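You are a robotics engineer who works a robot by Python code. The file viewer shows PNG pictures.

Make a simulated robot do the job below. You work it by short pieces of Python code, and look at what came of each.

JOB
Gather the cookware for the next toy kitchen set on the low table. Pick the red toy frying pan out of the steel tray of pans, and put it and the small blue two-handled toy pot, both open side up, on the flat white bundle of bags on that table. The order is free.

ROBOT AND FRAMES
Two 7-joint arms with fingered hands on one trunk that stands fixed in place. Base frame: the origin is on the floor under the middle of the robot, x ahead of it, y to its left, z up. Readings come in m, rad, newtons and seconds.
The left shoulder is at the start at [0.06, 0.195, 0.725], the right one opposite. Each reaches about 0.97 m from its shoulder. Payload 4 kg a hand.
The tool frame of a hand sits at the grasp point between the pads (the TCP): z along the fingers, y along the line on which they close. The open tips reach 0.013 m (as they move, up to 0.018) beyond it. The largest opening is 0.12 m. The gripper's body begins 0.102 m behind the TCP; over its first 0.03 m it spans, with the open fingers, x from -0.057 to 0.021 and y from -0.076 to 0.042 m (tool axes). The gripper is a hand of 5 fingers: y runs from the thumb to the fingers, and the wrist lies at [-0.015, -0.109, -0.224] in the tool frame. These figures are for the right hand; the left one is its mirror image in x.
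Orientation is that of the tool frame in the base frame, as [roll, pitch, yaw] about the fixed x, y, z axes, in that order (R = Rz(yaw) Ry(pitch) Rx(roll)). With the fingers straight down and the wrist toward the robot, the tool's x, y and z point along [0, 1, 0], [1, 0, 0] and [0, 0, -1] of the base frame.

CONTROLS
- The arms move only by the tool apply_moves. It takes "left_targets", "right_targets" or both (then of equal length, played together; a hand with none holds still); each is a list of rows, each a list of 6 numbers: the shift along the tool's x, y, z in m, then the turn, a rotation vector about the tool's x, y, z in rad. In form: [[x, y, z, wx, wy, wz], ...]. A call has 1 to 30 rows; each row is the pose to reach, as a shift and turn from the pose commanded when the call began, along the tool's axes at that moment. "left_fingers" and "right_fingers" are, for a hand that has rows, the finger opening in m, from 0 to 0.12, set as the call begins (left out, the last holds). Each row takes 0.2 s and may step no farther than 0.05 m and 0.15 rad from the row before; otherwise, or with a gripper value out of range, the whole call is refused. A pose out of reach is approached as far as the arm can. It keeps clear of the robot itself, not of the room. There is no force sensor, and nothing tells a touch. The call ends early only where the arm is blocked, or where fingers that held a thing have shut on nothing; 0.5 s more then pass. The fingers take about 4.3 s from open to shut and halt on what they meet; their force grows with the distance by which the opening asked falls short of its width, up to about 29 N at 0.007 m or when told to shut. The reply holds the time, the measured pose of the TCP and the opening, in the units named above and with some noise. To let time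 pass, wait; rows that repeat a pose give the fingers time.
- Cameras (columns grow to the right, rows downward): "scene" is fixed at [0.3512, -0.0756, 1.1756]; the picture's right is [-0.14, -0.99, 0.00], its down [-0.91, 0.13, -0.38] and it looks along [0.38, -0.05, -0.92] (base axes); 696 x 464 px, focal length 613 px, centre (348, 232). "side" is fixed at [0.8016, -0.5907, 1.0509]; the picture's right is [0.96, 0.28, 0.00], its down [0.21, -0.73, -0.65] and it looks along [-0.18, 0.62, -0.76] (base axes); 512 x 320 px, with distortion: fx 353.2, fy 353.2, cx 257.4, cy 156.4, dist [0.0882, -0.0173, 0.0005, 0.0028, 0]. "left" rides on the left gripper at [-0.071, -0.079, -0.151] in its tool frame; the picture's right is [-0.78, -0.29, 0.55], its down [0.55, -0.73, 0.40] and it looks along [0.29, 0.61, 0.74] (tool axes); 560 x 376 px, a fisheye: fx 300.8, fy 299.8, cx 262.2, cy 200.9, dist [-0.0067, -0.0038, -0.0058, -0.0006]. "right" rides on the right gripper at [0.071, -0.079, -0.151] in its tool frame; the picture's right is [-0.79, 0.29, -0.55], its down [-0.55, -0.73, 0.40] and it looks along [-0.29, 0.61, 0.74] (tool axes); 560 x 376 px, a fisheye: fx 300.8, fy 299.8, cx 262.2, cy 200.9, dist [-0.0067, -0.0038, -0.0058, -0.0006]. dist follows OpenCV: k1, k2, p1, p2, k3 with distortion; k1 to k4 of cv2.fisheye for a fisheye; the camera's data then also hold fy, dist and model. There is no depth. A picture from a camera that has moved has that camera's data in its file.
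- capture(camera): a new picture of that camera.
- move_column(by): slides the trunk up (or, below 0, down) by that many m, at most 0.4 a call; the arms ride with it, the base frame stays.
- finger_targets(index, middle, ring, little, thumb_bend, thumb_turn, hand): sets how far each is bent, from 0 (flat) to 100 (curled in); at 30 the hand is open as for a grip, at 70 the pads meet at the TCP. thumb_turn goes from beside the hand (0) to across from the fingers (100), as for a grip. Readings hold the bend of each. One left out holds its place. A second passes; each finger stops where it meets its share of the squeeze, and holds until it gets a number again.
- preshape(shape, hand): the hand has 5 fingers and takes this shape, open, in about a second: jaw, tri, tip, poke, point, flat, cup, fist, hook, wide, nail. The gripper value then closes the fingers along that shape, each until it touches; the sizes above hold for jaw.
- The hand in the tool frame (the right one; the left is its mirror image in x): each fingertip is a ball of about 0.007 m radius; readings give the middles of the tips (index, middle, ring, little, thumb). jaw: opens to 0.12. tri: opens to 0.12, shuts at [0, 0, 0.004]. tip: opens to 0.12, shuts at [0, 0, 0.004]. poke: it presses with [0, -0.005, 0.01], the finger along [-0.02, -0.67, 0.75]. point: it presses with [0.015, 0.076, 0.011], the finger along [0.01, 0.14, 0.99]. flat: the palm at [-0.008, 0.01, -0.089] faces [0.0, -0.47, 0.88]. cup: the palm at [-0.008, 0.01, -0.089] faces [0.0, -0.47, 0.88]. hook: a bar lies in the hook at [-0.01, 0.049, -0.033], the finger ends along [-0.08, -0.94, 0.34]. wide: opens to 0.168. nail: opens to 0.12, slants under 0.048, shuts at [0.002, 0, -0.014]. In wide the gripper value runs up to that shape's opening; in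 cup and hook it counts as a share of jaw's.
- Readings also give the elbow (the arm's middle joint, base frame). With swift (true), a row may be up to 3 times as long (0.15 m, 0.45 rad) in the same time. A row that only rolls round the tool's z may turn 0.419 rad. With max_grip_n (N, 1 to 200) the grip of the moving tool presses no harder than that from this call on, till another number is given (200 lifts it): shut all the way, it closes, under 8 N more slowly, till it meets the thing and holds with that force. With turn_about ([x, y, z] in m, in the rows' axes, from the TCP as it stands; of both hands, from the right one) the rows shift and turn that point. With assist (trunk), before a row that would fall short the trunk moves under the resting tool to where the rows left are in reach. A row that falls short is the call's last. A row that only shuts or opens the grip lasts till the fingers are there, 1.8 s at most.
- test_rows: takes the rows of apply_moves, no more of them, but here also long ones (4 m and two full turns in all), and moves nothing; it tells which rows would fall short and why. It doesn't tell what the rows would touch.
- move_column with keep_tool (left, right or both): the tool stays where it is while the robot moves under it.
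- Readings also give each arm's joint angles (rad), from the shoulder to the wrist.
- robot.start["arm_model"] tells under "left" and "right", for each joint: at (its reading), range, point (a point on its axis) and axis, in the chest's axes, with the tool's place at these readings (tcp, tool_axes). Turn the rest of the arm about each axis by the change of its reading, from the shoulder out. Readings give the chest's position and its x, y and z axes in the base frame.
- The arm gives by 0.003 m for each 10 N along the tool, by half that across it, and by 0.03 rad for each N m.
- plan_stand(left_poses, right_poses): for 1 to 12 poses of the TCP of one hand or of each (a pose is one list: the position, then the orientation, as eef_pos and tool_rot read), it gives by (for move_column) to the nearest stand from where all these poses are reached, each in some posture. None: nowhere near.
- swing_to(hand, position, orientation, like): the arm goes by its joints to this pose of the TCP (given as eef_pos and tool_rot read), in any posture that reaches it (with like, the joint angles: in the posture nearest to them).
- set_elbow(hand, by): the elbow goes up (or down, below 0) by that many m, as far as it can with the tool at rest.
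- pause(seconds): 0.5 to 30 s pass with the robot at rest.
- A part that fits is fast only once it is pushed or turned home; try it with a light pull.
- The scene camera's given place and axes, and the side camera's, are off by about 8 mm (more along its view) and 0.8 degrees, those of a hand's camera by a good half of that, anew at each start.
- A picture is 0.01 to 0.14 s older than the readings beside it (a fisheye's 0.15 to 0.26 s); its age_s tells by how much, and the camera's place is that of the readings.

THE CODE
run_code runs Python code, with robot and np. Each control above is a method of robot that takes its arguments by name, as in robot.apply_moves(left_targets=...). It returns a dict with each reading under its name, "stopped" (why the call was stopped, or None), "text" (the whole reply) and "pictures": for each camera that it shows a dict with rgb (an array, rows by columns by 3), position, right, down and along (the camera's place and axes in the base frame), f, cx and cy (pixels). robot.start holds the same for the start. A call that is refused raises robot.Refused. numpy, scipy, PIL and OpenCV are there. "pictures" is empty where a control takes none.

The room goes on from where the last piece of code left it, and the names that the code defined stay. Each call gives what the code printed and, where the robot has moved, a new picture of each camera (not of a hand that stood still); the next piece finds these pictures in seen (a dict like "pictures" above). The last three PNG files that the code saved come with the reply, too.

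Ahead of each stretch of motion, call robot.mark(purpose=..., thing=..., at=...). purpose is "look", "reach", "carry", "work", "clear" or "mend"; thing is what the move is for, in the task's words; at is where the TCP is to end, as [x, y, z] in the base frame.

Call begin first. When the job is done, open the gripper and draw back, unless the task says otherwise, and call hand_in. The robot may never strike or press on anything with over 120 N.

Request:
begin()

```text
The code runs in /workdir/runs/start0.
t: 0.0
left_eef_pos: [0.5887, 0.169, 0.5765]
left_tool_rot: [-3.14, 0.0, 1.572]
left_width: 0.1197
left_shape: jaw
left_bend: [30.0, 30.0, 30.0, 30.0, 30.0, 97.0]
left_fingertips: [[-0.0063, 0.0665, 0.0045], [0.0109, 0.0664, 0.0051], [0.0277, 0.0681, 0.0], [0.043, 0.0687, -0.0181], [0.0007, -0.0668, 0.002]]
left_joint angles: [-0.972, 0.637, -0.908, 2.04, 0.236, 0.098, -0.026]
left_elbow: [0.2125, 0.1277, 1.0373]
right_eef_pos: [0.5132, -0.3742, 0.5841]
right_tool_rot: [-3.141, 0.0, 1.57]
right_width: 0.1199
right_shape: jaw
right_bend: [30.0, 30.0, 30.0, 30.0, 30.0, 97.0]
right_fingertips: [[0.0065, 0.0667, 0.0055], [-0.0101, 0.0672, 0.0058], [-0.0276, 0.068, -0.0003], [-0.0422, 0.0692, -0.0178], [-0.001, -0.0671, 0.002]]
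right_joint angles: [-0.449, 0.173, -0.747, 2.171, -0.012, 0.127, -0.354]
right_elbow: [0.1478, -0.2972, 1.0529]
trunk travel left (down, up): [-0.147, 0.443]
chest position: [-0.001, -0.0007, 0.7257]
chest axes: [[1.0, -0.0002, -0.0017], [0.0002, 1.0, 0.0007], [0.0017, -0.0007, 1.0]]
at 0 s; pictures: scene, right, left, side
```

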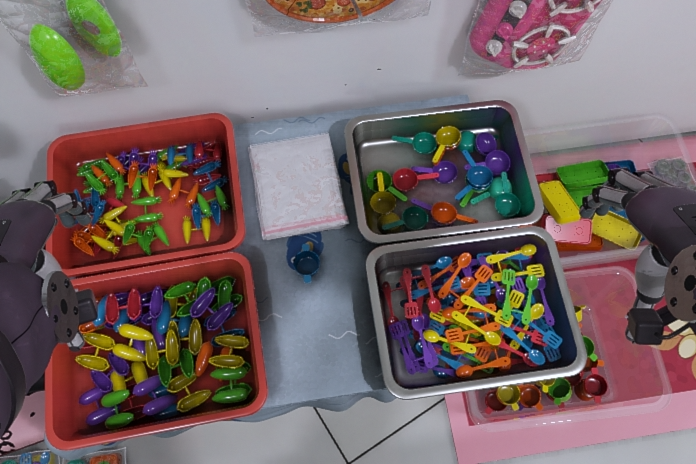

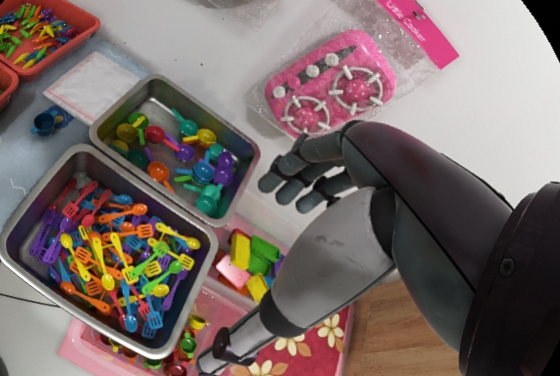

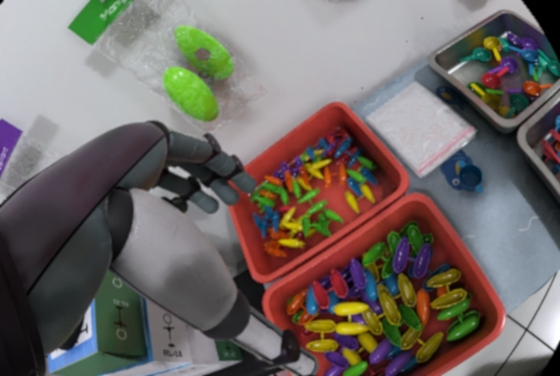

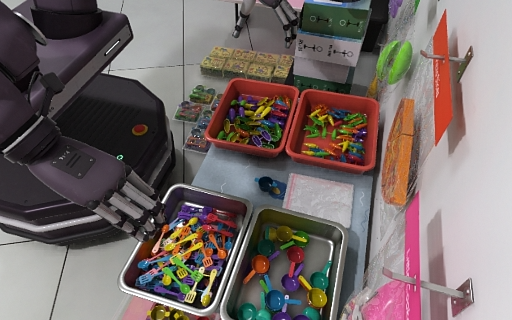

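```python
from PIL import Image
import cv2
P=robot.start['pictures']
for k,v in P.items():
    print(k,{a:b for a,b in v.items() if a!='rgb'})
def crop(pic,box,s,name):
    im=Image.fromarray(pic['rgb'] if isinstance(pic,dict) else pic).crop(box); im=im.resize((im.width*s,im.height*s),Image.BICUBIC); im.save(name)
crop(P['scene'],(230,100,550,300),4,'a.png')
crop(P['side'],(220,150,380,320),6,'b.png')
crop(P['right'],(10,40,270,230),5,'c.png')
print(robot.start['arm_model'])
print([k for k in robot.start])
```

```text
scene {'position': array([ 0.3512, -0.0756,  1.1756]), 'right': array([-0.1417, -0.9899,  0.    ]), 'down': array([-0.9143,  0.1309, -0.3834]), 'along': array([ 0.3795, -0.0543, -0.9236]), 'f': 612.9, 'cx': 348.0, 'cy': 232.0, 'age_s': 0.093}
right {'position': array([ 0.4337, -0.3019,  0.7337]), 'right': array([ 0.2909, -0.7862,  0.5451]), 'down': array([-0.7368, -0.5475, -0.3966]), 'along': array([ 0.6103, -0.2863, -0.7386]), 'f': 300.8, 'cx': 262.2, 'cy': 200.9, 'fy': 299.8, 'dist': array([-0.0067, -0.0038, -0.0058, -0.0006]), 'model': 'fisheye', 'age_s': 0.235}
left {'position': array([0.5078, 0.0975, 0.7275]), 'right': array([-0.2915, -0.7845, -0.5473]), 'down': array([-0.7351,  0.5498, -0.3967]), 'along': array([ 0.6121,  0.2867, -0.737 ]), 'f': 300.8, 'cx': 262.2, 'cy': 200.9, 'fy': 299.8, 'dist': array([-0.0067, -0.0038, -0.0058, -0.0006]), 'model': 'fisheye', 'age_s': 0.236}
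side {'position': array([ 0.8016, -0.5907,  1.0509]), 'right': array([0.9605, 0.2784, 0.    ]), 'down': array([ 0.2114, -0.7294, -0.6506]), 'along': array([-0.1811,  0.6249, -0.7594]), 'f': 353.2, 'cx': 257.4, 'cy': 156.4, 'fy': 353.2, 'dist': array([ 0.0882, -0.0173,  0.0005,  0.0028,  0.    ]), 'model': 'radial', 'age_s': 0.086}
{'left': {'at': [-0.97215, 0.63722, -0.90827, 2.04046, 0.23562, 0.09809, -0.02688], 'range': [[-2.25147, 2.25147], [-1.46608, 2.05949], [-2.56563, 2.56563], [0.03491, 2.56563], [-2.86234, 2.86234], [-2.00713, 2.00713], [-3.00197, 3.00197]], 'point': [[0.0591, 0.138, -0.1558], [0.0588, 0.1951, 0.0003], [0.0941, 0.1755, 0.0979], [0.2114, 0.1264, 0.3125], [0.3153, 0.1188, 0.2544], [0.4772, 0.1841, 0.0767], [0.5195, 0.184, 0.0208]], 'axis': [[-0.0016, 0.3435, 0.9392], [0.8264, 0.5293, -0.1922], [-0.3337, 0.1854, -0.9243], [0.1507, 0.9784, 0.1418], [-0.6787, -0.0019, 0.7344], [-0.0212, 0.9996, -0.017], [-0.6036, 0.0008, 0.7973]], 'slides': [False, False, False, False, False, False, False], 'tcp': [0.5863, 0.1689, -0.1468], 'tool_axes': [[0.0002, 1.0, -0.0008], [1.0, -0.0002, 0.0022], [0.0022, -0.0008, -1.0]]}, 'right': {'at': [-0.44925, 0.17244, -0.74735, 2.17206, -0.01187, 0.12758, -0.35378], 'range': [[-2.25147, 2.25147], [-1.46608, 2.05949], [-2.56563, 2.56563], [0.03491, 2.56563], [-2.86234, 2.86234], [-2.00713, 2.00713], [-3.00197, 3.00197]], 'point': [[0.0591, -0.1373, -0.1556], [0.0588, -0.1941, 0.0005], [0.075, -0.2224, 0.1011], [0.1484, -0.2972, 0.3275], [0.2518, -0.3156, 0.271], [0.4008, -0.3872, 0.0846], [0.4431, -0.3872, 0.0288]], 'axis': [[0.0016, 0.3423, -0.9396], [-0.4348, 0.8464, 0.3076], [0.1531, -0.2672, 0.9514], [0.2843, 0.934, 0.2165], [0.6939, -0.0446, -0.7187], [0.2764, 0.9381, 0.2087], [0.6037, -0.0005, -0.7972]], 'slides': [False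, False, False, False, False, False, False], 'tcp': [0.51, -0.3723, -0.1388], 'tool_axes': [[0.0002, 1.0, -0.0005], [1.0, -0.0002, 0.0024], [0.0024, -0.0005, -1.0]]}}
['stopped', 'text', 't', 'left_eef_pos', 'left_tool_rot', 'left_width', 'left_shape', 'left_bend', 'left_fingertips', 'left_joint angles', 'left_elbow', 'right_eef_pos', 'right_tool_rot', 'right_width', 'right_shape', 'right_bend', 'right_fingertips', 'right_joint angles', 'right_elbow', 'trunk travel left (down, up)', 'chest position', 'chest axes', 'pictures', 'arm_model']
at 0 s; pictures: a.png, b.png, c.png
```

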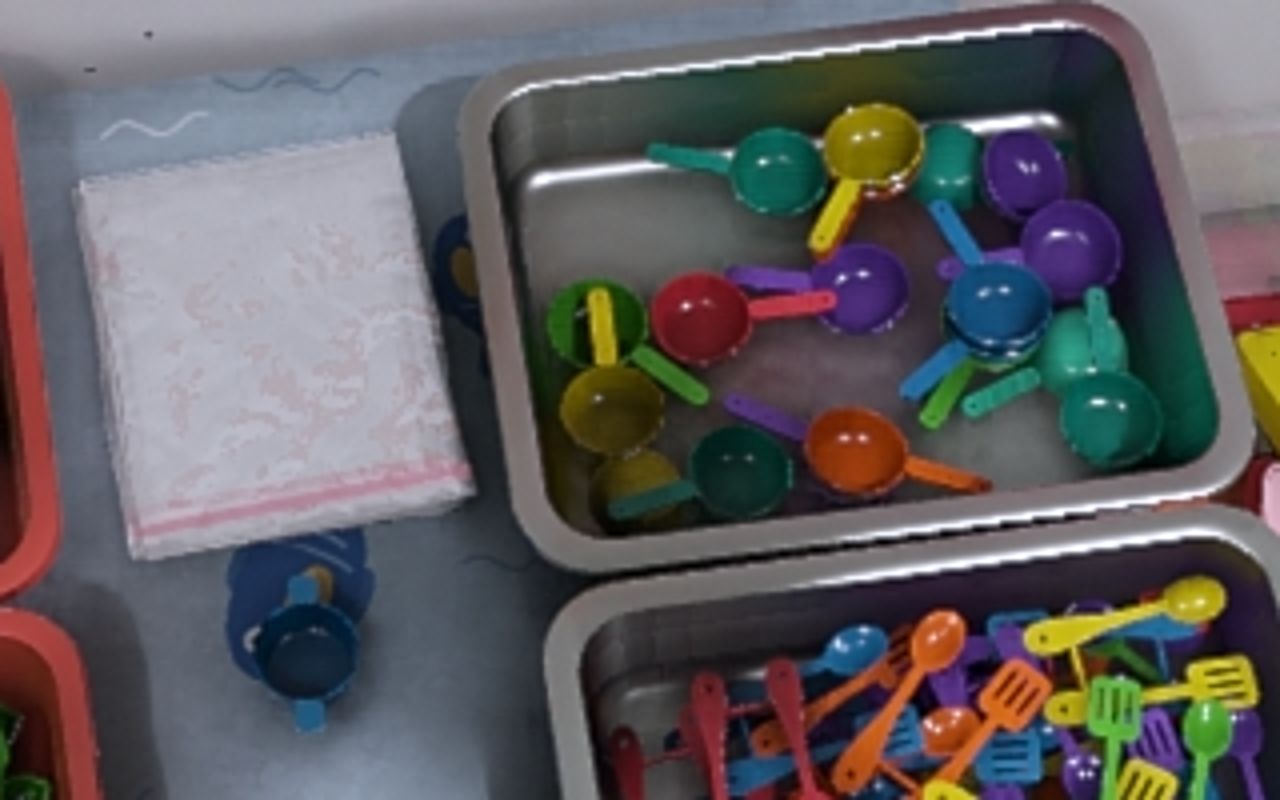

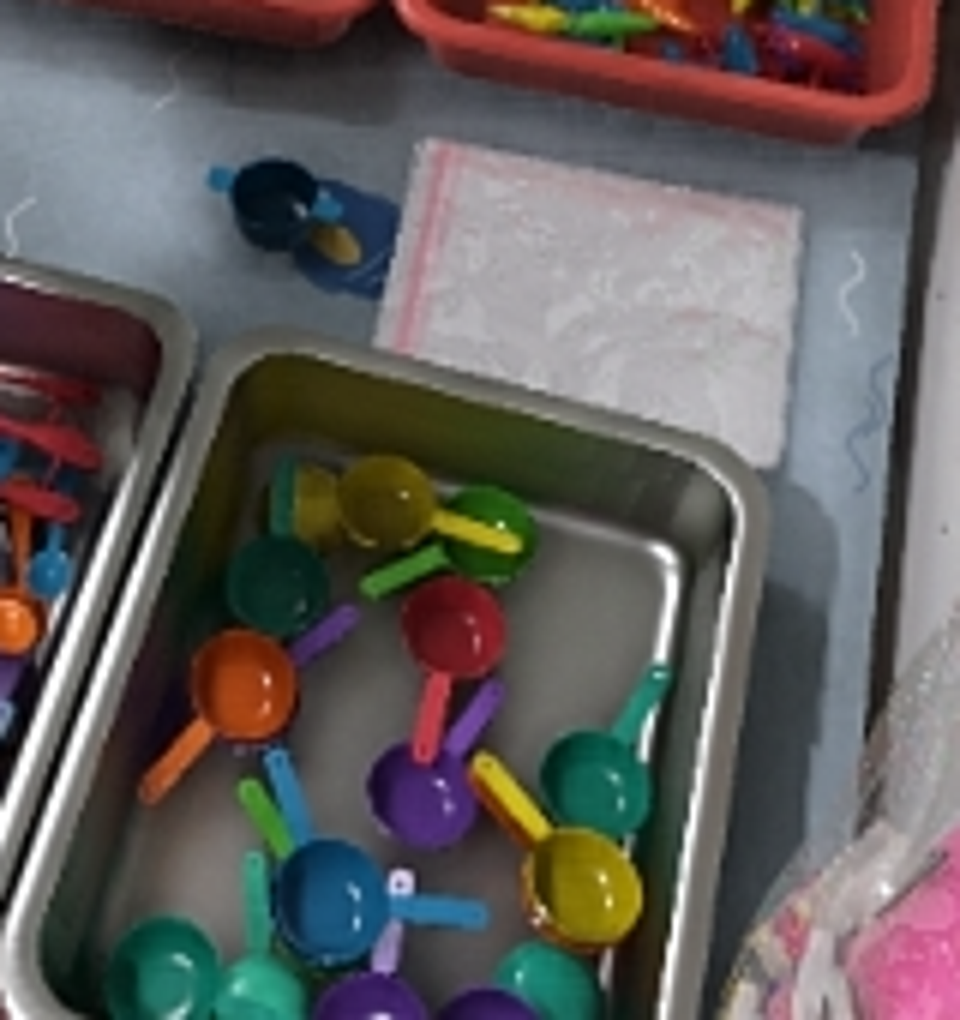

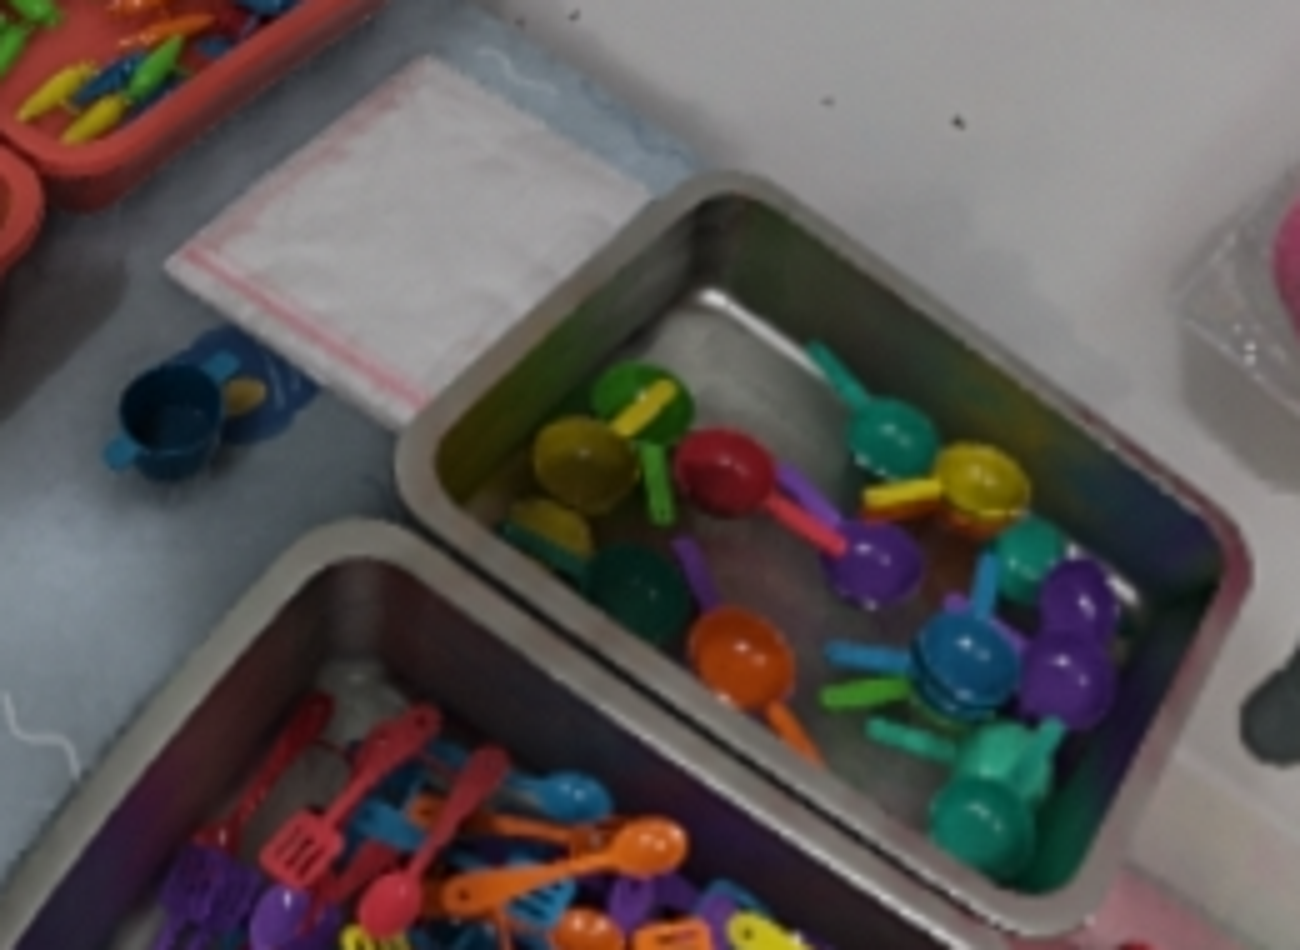

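```python
def avg(cam,n=6):
    ims=[]
    for i in range(n):
        r=robot.capture(camera=cam); p=r['pictures'][cam]; ims.append(p['rgb'].astype(float))
    p=dict(p); p['rgb']=np.clip(np.mean(ims,0),0,255).astype(np.uint8); return p
A={c:avg(c) for c in ['scene','side','left','right']}
def ray(p,u,v):
    fx=p['f']; fy=p.get('fy',fx)
    K=np.array([[fx,0,p['cx']],[0,fy,p['cy']],[0,0,1.]])
    pt=np.array([[[u,v]]],float)
    m=p.get('model')
    if m=='fisheye': x,y=cv2.fisheye.undistortPoints(pt,K,np.array(p['dist'],float))[0,0]
    elif m: x,y=cv2.undistortPoints(pt,K,np.array(p['dist'],float))[0,0]
    else: x,y=(u-p['cx'])/fx,(v-p['cy'])/fy
    d=x*np.array(p['right'])+y*np.array(p['down'])+np.array(p['along'])
    return np.array(p['position'],float),d/np.linalg.norm(d)
def proj(p,X):
    X=np.atleast_2d(X).astype(float)
    R=np.array([p['right'],p['down'],p['along']]); Y=(X-p['position'])@R.T
    fx=p['f']; fy=p.get('fy',fx)
    K=np.array([[fx,0,p['cx']],[0,fy,p['cy']],[0,0,1.]])
    m=p.get('model')
    if m=='fisheye':
        r=np.hypot(Y[:,0],Y[:,1]); th=np.arctan2(r,Y[:,2]); k=p['dist']
        td=th*(1+k[0]*th**2+k[1]*th**4+k[2]*th**6+k[3]*th**8)
        return np.c_[fx*td*Y[:,0]/r+p['cx'],fy*td*Y[:,1]/r+p['cy']]
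    d=np.array(p['dist'],float) if m else np.zeros(5)
    return cv2.projectPoints(Y.reshape(-1,1,3),np.zeros(3),np.zeros(3),K,d)[0][:,0]
def tri(obs):
    Aa=np.zeros((3,3));b=np.zeros(3)
    for p,u,v in obs:
        o,d=ray(p,u,v);M=np.eye(3)-np.outer(d,d);Aa+=M;b+=M@o
    X=np.linalg.solve(Aa,b)
    return X,[np.round(proj(p,X)[0]-[u,v],1).tolist() for p,u,v in obs]
def onz(p,u,v,z):
    o,d=ray(p,u,v); return o+d*(z-o[2])/d[2]
from PIL import ImageDraw
def gcrop(pic,box,s,name,step=10,gain=1.0,pts=None):
    a=pic['rgb'] if isinstance(pic,dict) else pic
    a=(255*(a/255.)**(1/gain)).astype(np.uint8)
    im=Image.fromarray(a).crop(box); im=im.resize((im.width*s,im.height*s),Image.BICUBIC)
    d=ImageDraw.Draw(im)
    for x in range((box[0]//step+1)*step,box[2],step):
        X=(x-box[0]+.5)*s; d.line([(X,0),(X,8)],fill='yellow'); d.text((X+2,8),str(x),fill='yellow')
    for y in range((box[1]//step+1)*step,box[3],step):
        Y=(y-box[1]+.5)*s; d.line([(0,Y),(8,Y)],fill='yellow'); d.text((10,Y-5),str(y),fill='yellow')
    if pts is not None:
        for u,v in pts:
            X=(u-box[0]+.5)*s;Y=(v-box[1]+.5)*s; d.ellipse([X-2,Y-2,X+2,Y+2],fill='white',outline='black')
    im.save(name)
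gcrop(A['scene'],(235,120,365,290),7,'a.png',gain=1.3)
gcrop(A['left'],(350,40,560,210),6,'b.png',gain=1.3)
gcrop(A['side'],(245,160,365,290),8,'c.png',gain=1.3)
print(robot.capture(camera='scene')['t'])
```

```text
Traceback (most recent call last):
  File "code2", line 55, in <module>
    print(robot.capture(camera='scene')['t'])
          ~~~~~~~~~~~~~~~~~~~~~~~~~~~~~^^^^^
KeyError: 't'
at 0 s; pictures: a.png, b.png, c.png
```

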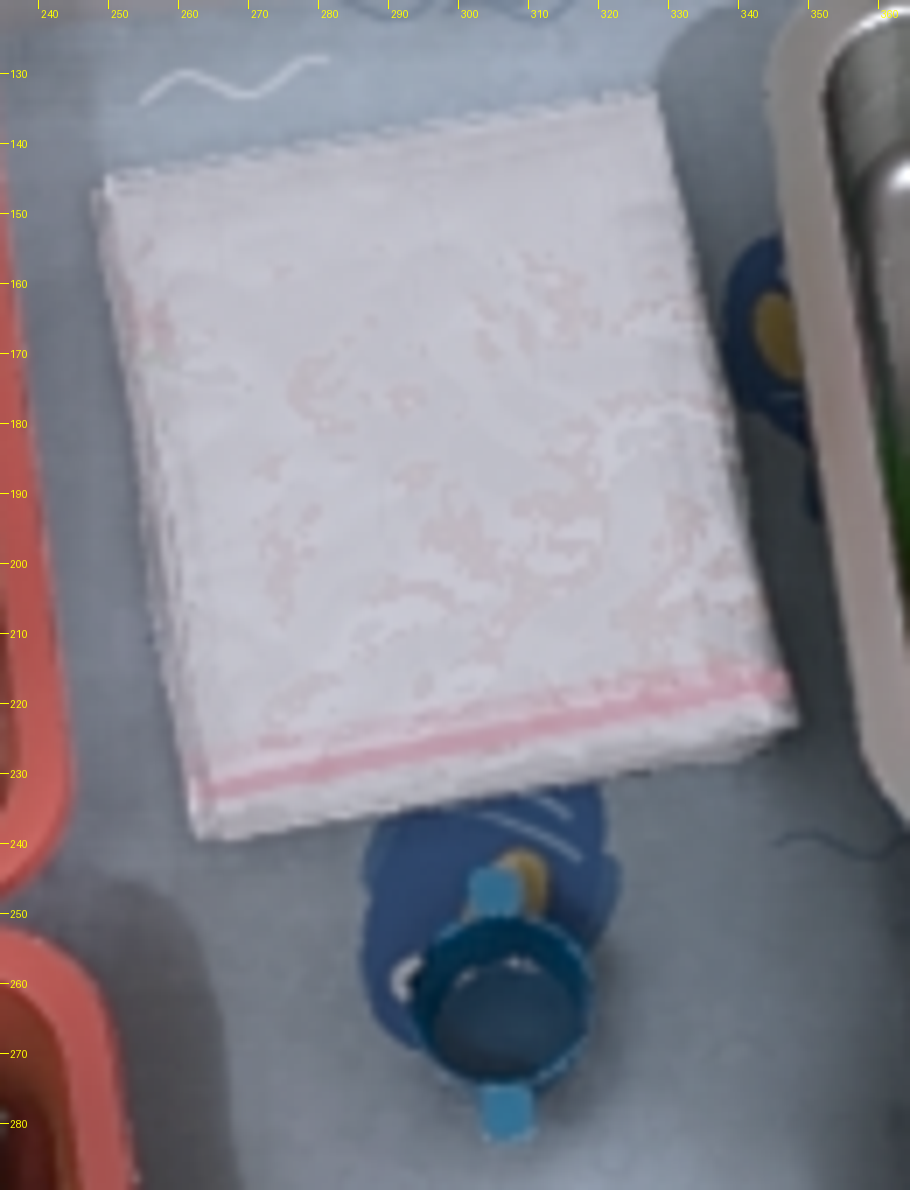

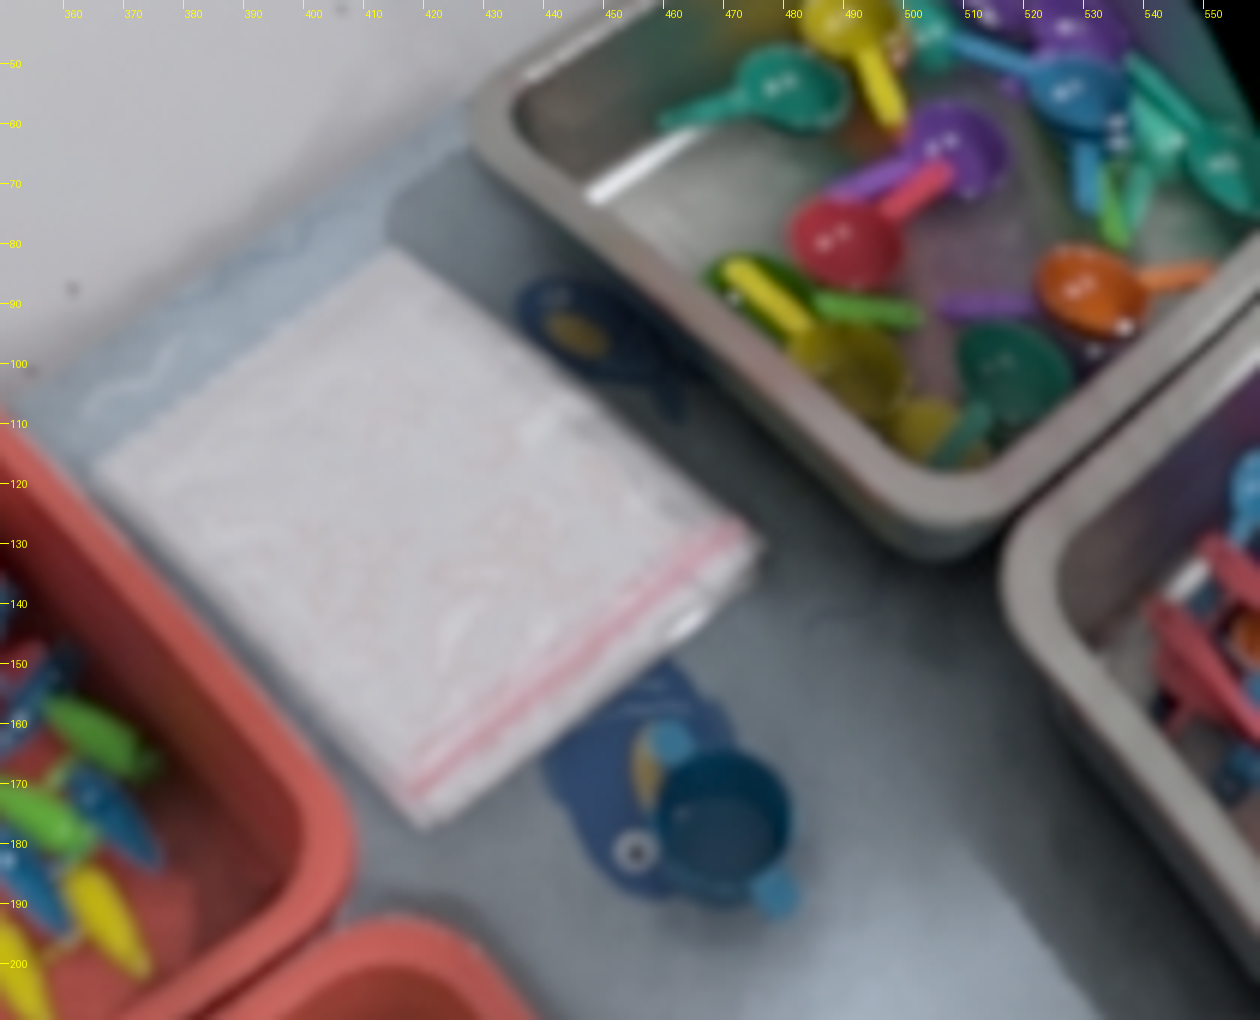

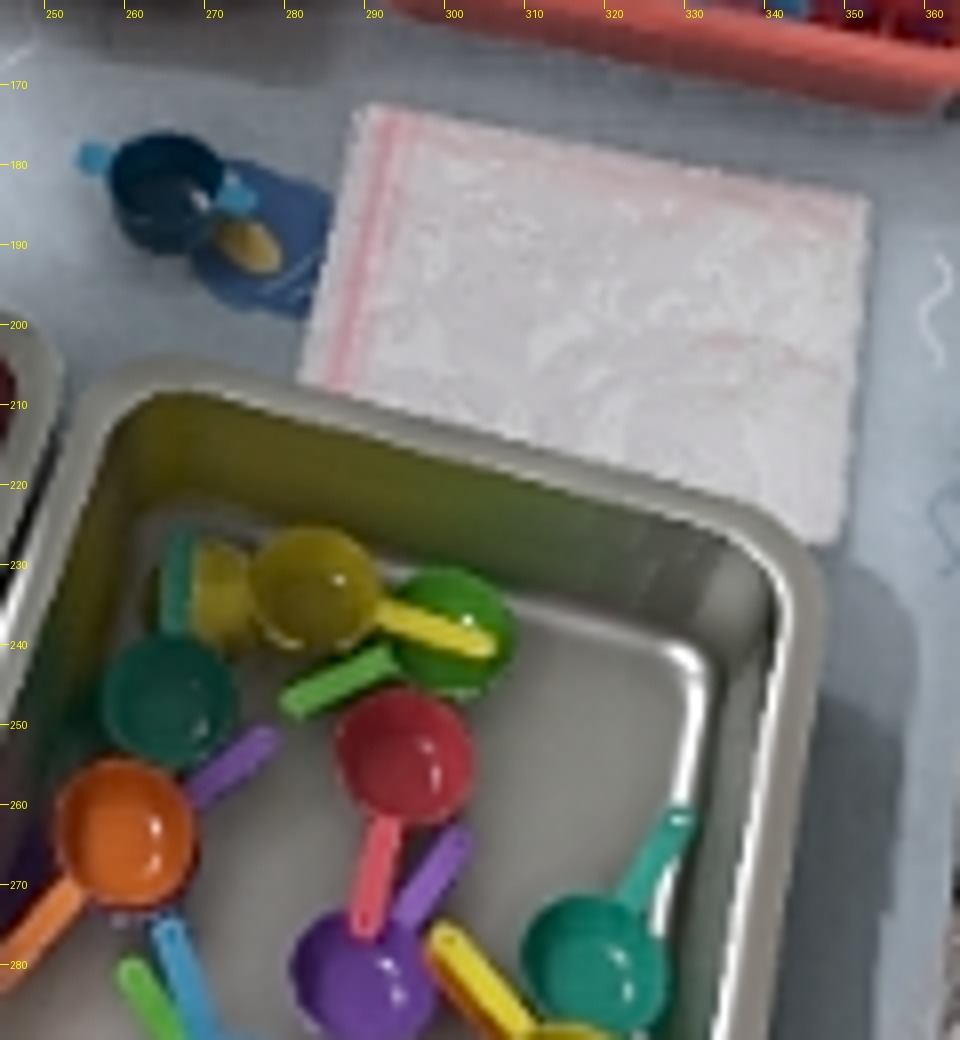

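```python
gcrop(A['scene'],(355,140,475,235),10,'a.png',gain=1.3)
gcrop(A['right'],(20,45,120,150),10,'b.png',gain=1.5)
gcrop(A['right'],(105,95,225,200),10,'c.png',gain=1.5)
```

```text
at 0 s; pictures: a.png, b.png, c.png
```

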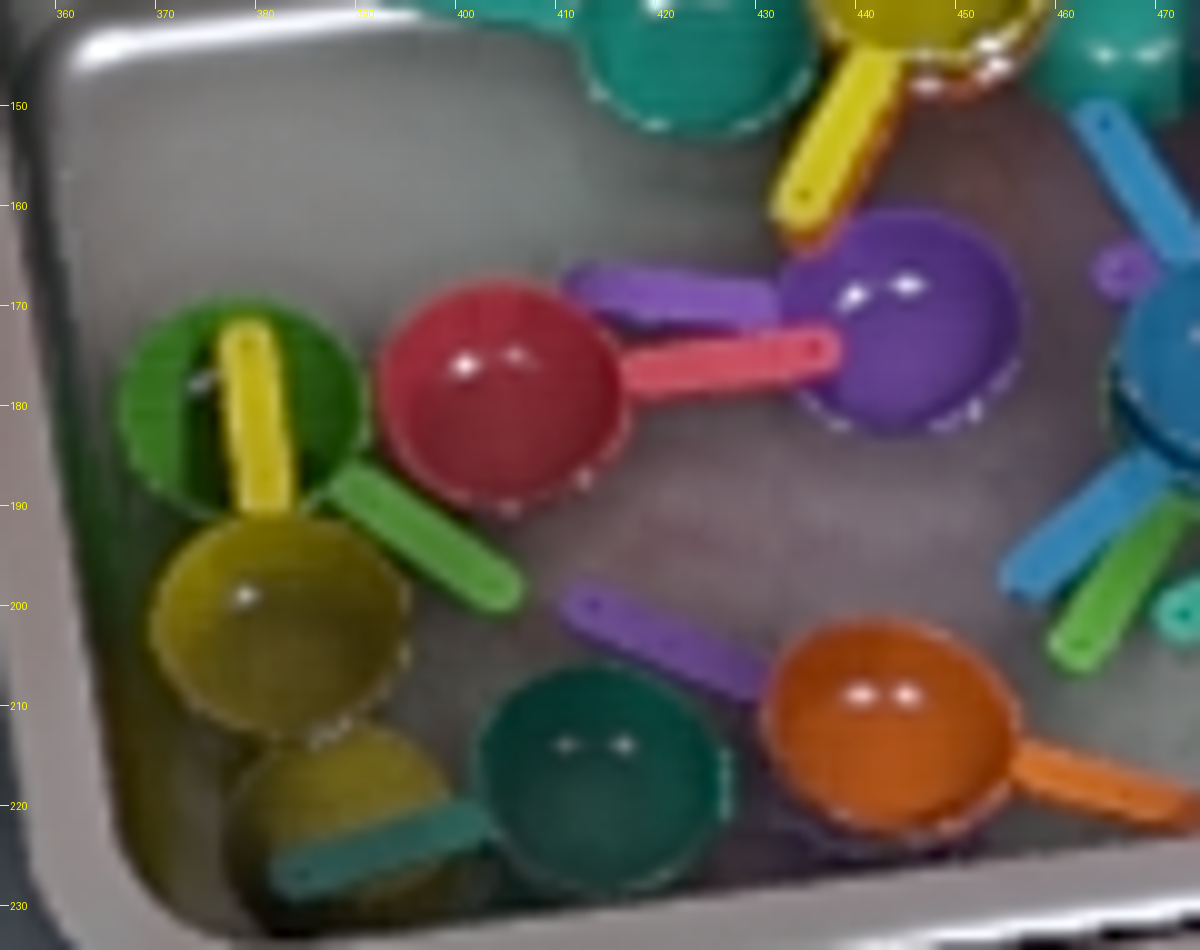

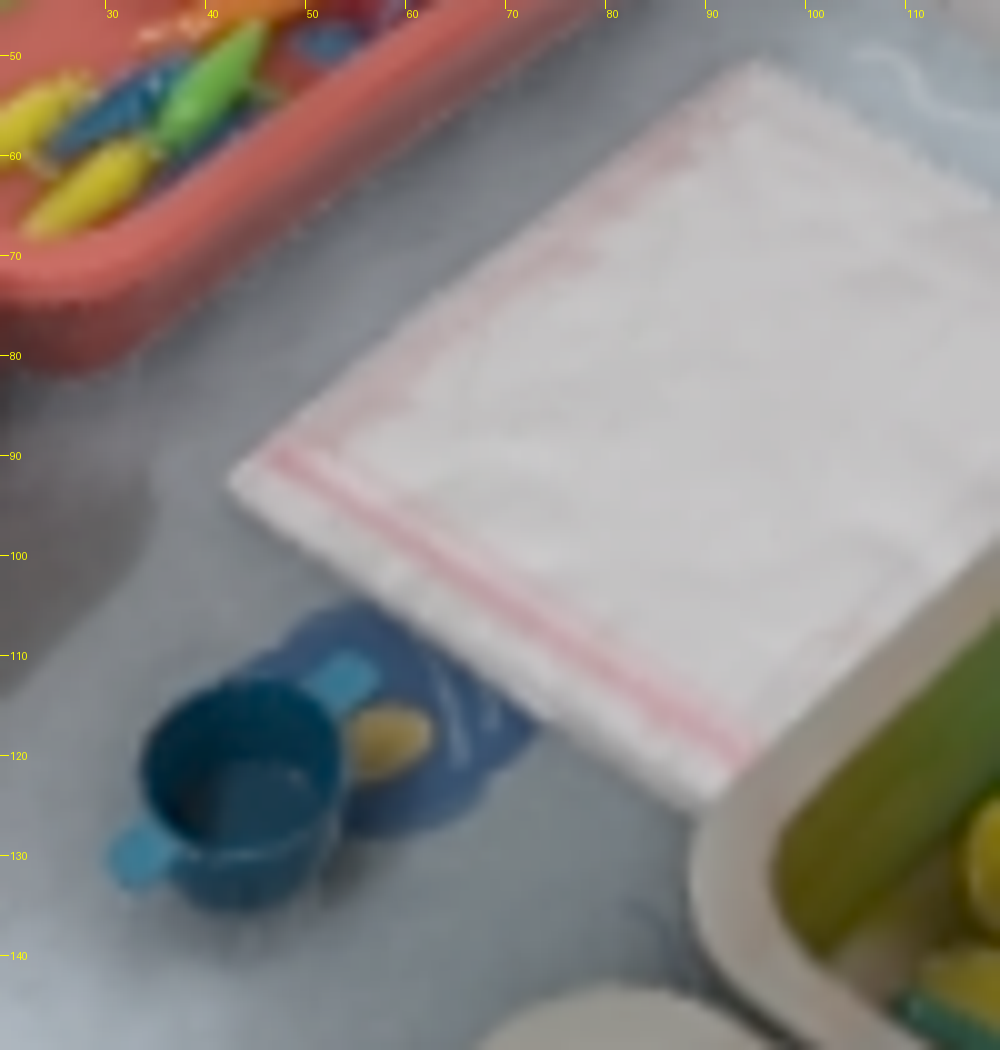

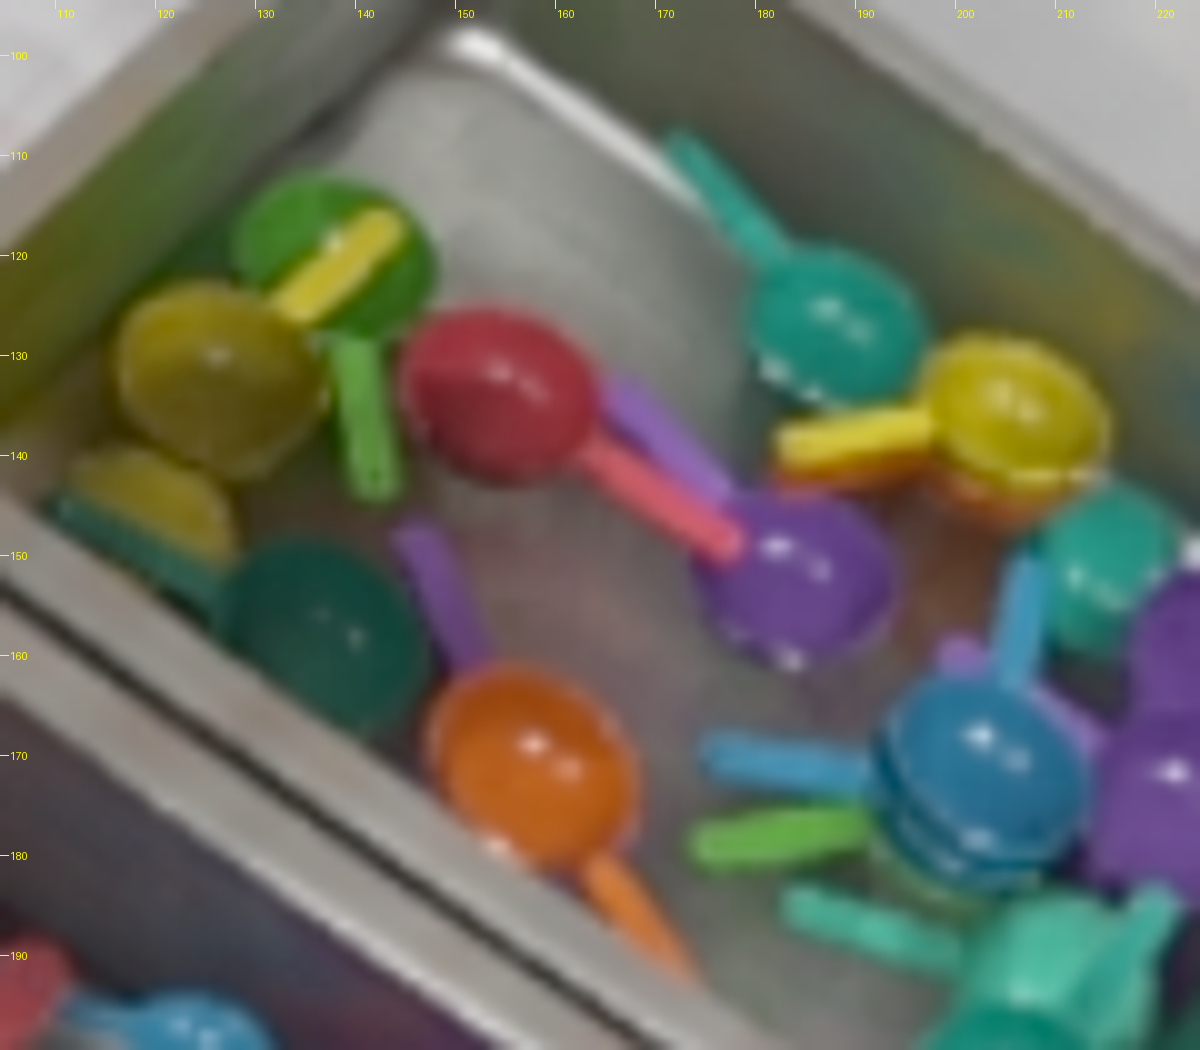

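```python
from scipy.spatial.transform import Rotation as Rot
from scipy.optimize import least_squares
def px(b,s): return lambda X,Y:(b[0]+X/s-.5,b[1]+Y/s-.5)
s1=px((235,120),7);l1=px((350,40),6);d1=px((245,160),8);s2=px((355,140),10);r1=px((20,45),10);r2=px((105,95),10);s0=px((230,100),4)
OBS={
'potfar':dict(scene=s1(495,890),left=l1(671,742),side=d1(236,194),right=r1(345,679)),
'potnear':dict(scene=s1(508,1110),left=l1(777,893),side=d1(94,158),right=r1(138,857)),
'FL':dict(scene=s1(105,178),left=l1(92,466),side=d1(870,200),right=r1(760,60)),
'FR':dict(scene=s1(657,93),left=l1(395,247),side=d1(838,542)),
'NR':dict(scene=s1(797,722),left=l1(765,543)),
'NL':dict(scene=s1(197,838),left=l1(424,828),side=d1(362,103),right=r1(228,480)),
'redtip':dict(scene=s2(817,349),left=l1(943,177),side=d1(366,922),right=r2(725,540)),
'yeltip':dict(scene=s2(246,345),left=l1(738,270),side=d1(482,646),right=r2(383,230)),
'grntip':dict(scene=s2(500,588),left=l1(910,317),side=d1(295,704),right=r2(375,477)),
'pur2tip':dict(scene=s2(594,605),left=l1(950,305),side=d1(265,740),right=r2(420,542)),
'yel2tip':dict(scene=s2(803,195),left=l1(891,113),side=d1(446,938),right=r2(799,445)),
'tealtip':dict(scene=s0(658,152),left=l1(671,121),side=d1(680,820),right=r2(682,148)),
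'pur1tip':dict(scene=s2(590,287),side=d1(457,840),right=r2(620,395)),
'redc':dict(scene=s2(503,395),left=l1(847,238),side=d1(405,756),right=r2(500,385)),
'orc':dict(scene=s2(888,725),left=l1(1092,291),side=d1(126,833),right=r2(532,765)),
'fin':dict(side=d1(250,246),right=r1(385,741),scene=s1(518,893)),
'fin2':dict(left=l1(577,337),scene=s1(783,335)),
}
def adj(p,d):
    q=dict(p);R=Rot.from_rotvec(d[3:]).as_matrix()
    q['position']=np.array(p['position'])+d[:3]
    for k in['right','down','along']: q[k]=R@np.array(p[k])
    return q
def ba(CAM,OBS):
    cams=list(CAM); names=list(OBS)
    X0=np.array([tri([(CAM[c],*uv) for c,uv in OBS[n].items()])[0] for n in names])
    def f(x):
        r=[];C={}
        for i,c in enumerate(cams):
            d=x[6*i:6*i+6];C[c]=adj(CAM[c],d);k=1 if c in('scene','side') else .55
            r+=list(d[:3]/(0.006*k))+list(d[3:]/(0.009*k))
        X=x[6*len(cams):].reshape(-1,3)
        for n,P_ in zip(names,X):
            for c,uv in OBS[n].items(): r+=list((proj(C[c],P_)[0]-uv)/0.5)
        return np.array(r)
    s=least_squares(f,np.r_[np.zeros(6*len(cams)),X0.ravel()],loss='soft_l1',f_scale=2)
    C={c:adj(CAM[c],s.x[6*i:6*i+6]) for i,c in enumerate(cams)}
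    X=dict(zip(names,s.x[6*len(cams):].reshape(-1,3)))
    for i,c in enumerate(cams): print(c,s.x[6*i:6*i+6].round(4))
    for n in names: print(n,X[n].round(4),{c:(proj(C[c],X[n])[0]-uv).round(1).tolist() for c,uv in OBS[n].items()})
    return C,X
C,X=ba(A,OBS)
```

```text
scene [ 0.0027 -0.0014 -0.0085  0.0061  0.0011 -0.0065]
side [ 0.0013 -0.0014  0.0014 -0.001  -0.001   0.0014]
left [-0.0008  0.0018 -0.002  -0.0006  0.0038  0.0024]
right [-0.0004 -0.0009  0.0043  0.0015 -0.0047 -0.0016]
potfar [ 0.6925 -0.0575  0.3053] {'scene': [0.1, 0.0], 'left': [-0.2, -0.2], 'side': [-0.1, 0.2], 'right': [-0.3, 0.0]}
potnear [ 0.6433 -0.054   0.303 ] {'scene': [0.0, 0.2], 'left': [-0.0, 0.1], 'side': [-0.1, -0.1], 'right': [0.3, -0.1]}
FL [0.8915 0.0121 0.2881] {'scene': [-0.0, 0.1], 'left': [0.2, 0.2], 'side': [0.1, 0.1], 'right': [0.2, -0.3]}
FR [ 0.895  -0.1194  0.2885] {'scene': [-0.2, -0.2], 'left': [0.1, -0.0], 'side': [-0.3, 0.2]}
NR [ 0.7291 -0.1284  0.2886] {'scene': [-0.1, -0.2], 'left': [0.2, 0.1]}
NL [0.7221 0.0063 0.2872] {'scene': [0.2, -0.2], 'left': [0.0, 0.1], 'side': [0.2, -0.2], 'right': [-0.2, 0.2]}
redtip [ 0.7852 -0.2783  0.2997] {'scene': [-0.0, 0.3], 'left': [-0.5, -0.8], 'side': [-0.2, 0.3], 'right': [-0.4, 0.0]}
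yeltip [ 0.8001 -0.1892  0.3002] {'scene': [0.3, -0.2], 'left': [0.0, 0.3], 'side': [0.0, -0.0], 'right': [-0.2, -0.2]}
grntip [ 0.7525 -0.2208  0.2986] {'scene': [-0.2, -0.1], 'left': [0.1, -0.1], 'side': [0.1, -0.2], 'right': [0.1, 0.4]}
pur2tip [ 0.7468 -0.2347  0.2993] {'scene': [-0.1, 0.1], 'left': [0.0, -0.0], 'side': [-0.0, 0.0], 'right': [0.2, 0.0]}
yel2tip [ 0.8076 -0.2795  0.3091] {'scene': [0.0, 0.4], 'left': [0.2, -0.1], 'side': [0.3, 0.1], 'right': [0.0, -0.3]}
tealtip [ 0.8625 -0.2238  0.2998] {'scene': [-0.1, 0.0], 'left': [0.2, 0.2], 'side': [0.2, -0.3], 'right': [0.4, 0.2]}
pur1tip [ 0.8045 -0.2457  0.2946] {'scene': [-0.1, 0.1], 'side': [-0.0, -0.0], 'right': [0.1, -0.0]}
redc [ 0.7856 -0.2277  0.3   ] {'scene': [0.0, -0.4], 'left': [0.1, 0.5], 'side': [-0.0, -0.3], 'right': [0.2, 0.1]}
orc [ 0.7172 -0.2748  0.3053] {'scene': [0.0, 0.0], 'left': [-0.1, -0.1], 'side': [-0.1, 0.1], 'right': [-0.1, -0.1]}
fin [ 0.6994 -0.062   0.2849] {'side': [-0.0, 0.2], 'right': [-0.3, -0.0], 'scene': [0.1, -0.2]}
fin2 [ 0.8287 -0.1403  0.2824] {'left': [-0.2, -0.1], 'scene': [0.1, 0.2]}
at 0 s; pictures: none, as the robot has not moved
```

```python
def ortho(p,z,xr,yr,res=0.0002,gain=1.3,step=0.01):
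    xs=np.arange(xr[1],xr[0],-res);ys=np.arange(yr[1],yr[0],-res)
    G=np.stack(np.meshgrid(xs,ys,indexing='ij'),-1).reshape(-1,2)
    uv=proj(p,np.c_[G,np.full(len(G),z)]).reshape(len(xs),len(ys),2).astype(np.float32)
    a=cv2.remap(p['rgb'],uv[...,0],uv[...,1],cv2.INTER_CUBIC)
    a=(255*(a/255.)**(1/gain)).astype(np.uint8)
    im=Image.fromarray(a);d=ImageDraw.Draw(im,'RGBA')
    for x in np.arange(np.ceil(xr[0]/step)*step,xr[1],step):
        Y=(xr[1]-x)/res;d.line([(0,Y),(im.width,Y)],fill=(255,255,255,50));d.text((2,Y),'%.2f'%x,fill='yellow')
    for y in np.arange(np.ceil(yr[0]/step)*step,yr[1],step):
        X_=(yr[1]-y)/res;d.line([(X_,0),(X_,im.height)],fill=(255,255,255,50));d.text((X_,2),'%.2f'%y,fill='yellow')
    return im
def hcat(ims,name):
    W=sum(i.width for i in ims);H=max(i.height for i in ims);o=Image.new('RGB',(W,H));x=0
    for i in ims:o.paste(i,(x,0));x+=i.width
    o.save(name)
hcat([ortho(C[c],0.299,(0.71,0.86),(-0.30,-0.16)) for c in('scene','side')],'a.png')
hcat([ortho(C[c],0.304,(0.625,0.715),(-0.095,-0.02)) for c in('scene','side','left','right')],'b.png')
hcat([ortho(C[c],0.35,(0.55,0.95),(-0.45,0.1),res=0.0007,step=0.05) for c in('scene','right')],'c.png')
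```

```text
at 0 s; pictures: a.png, b.png, c.png
```

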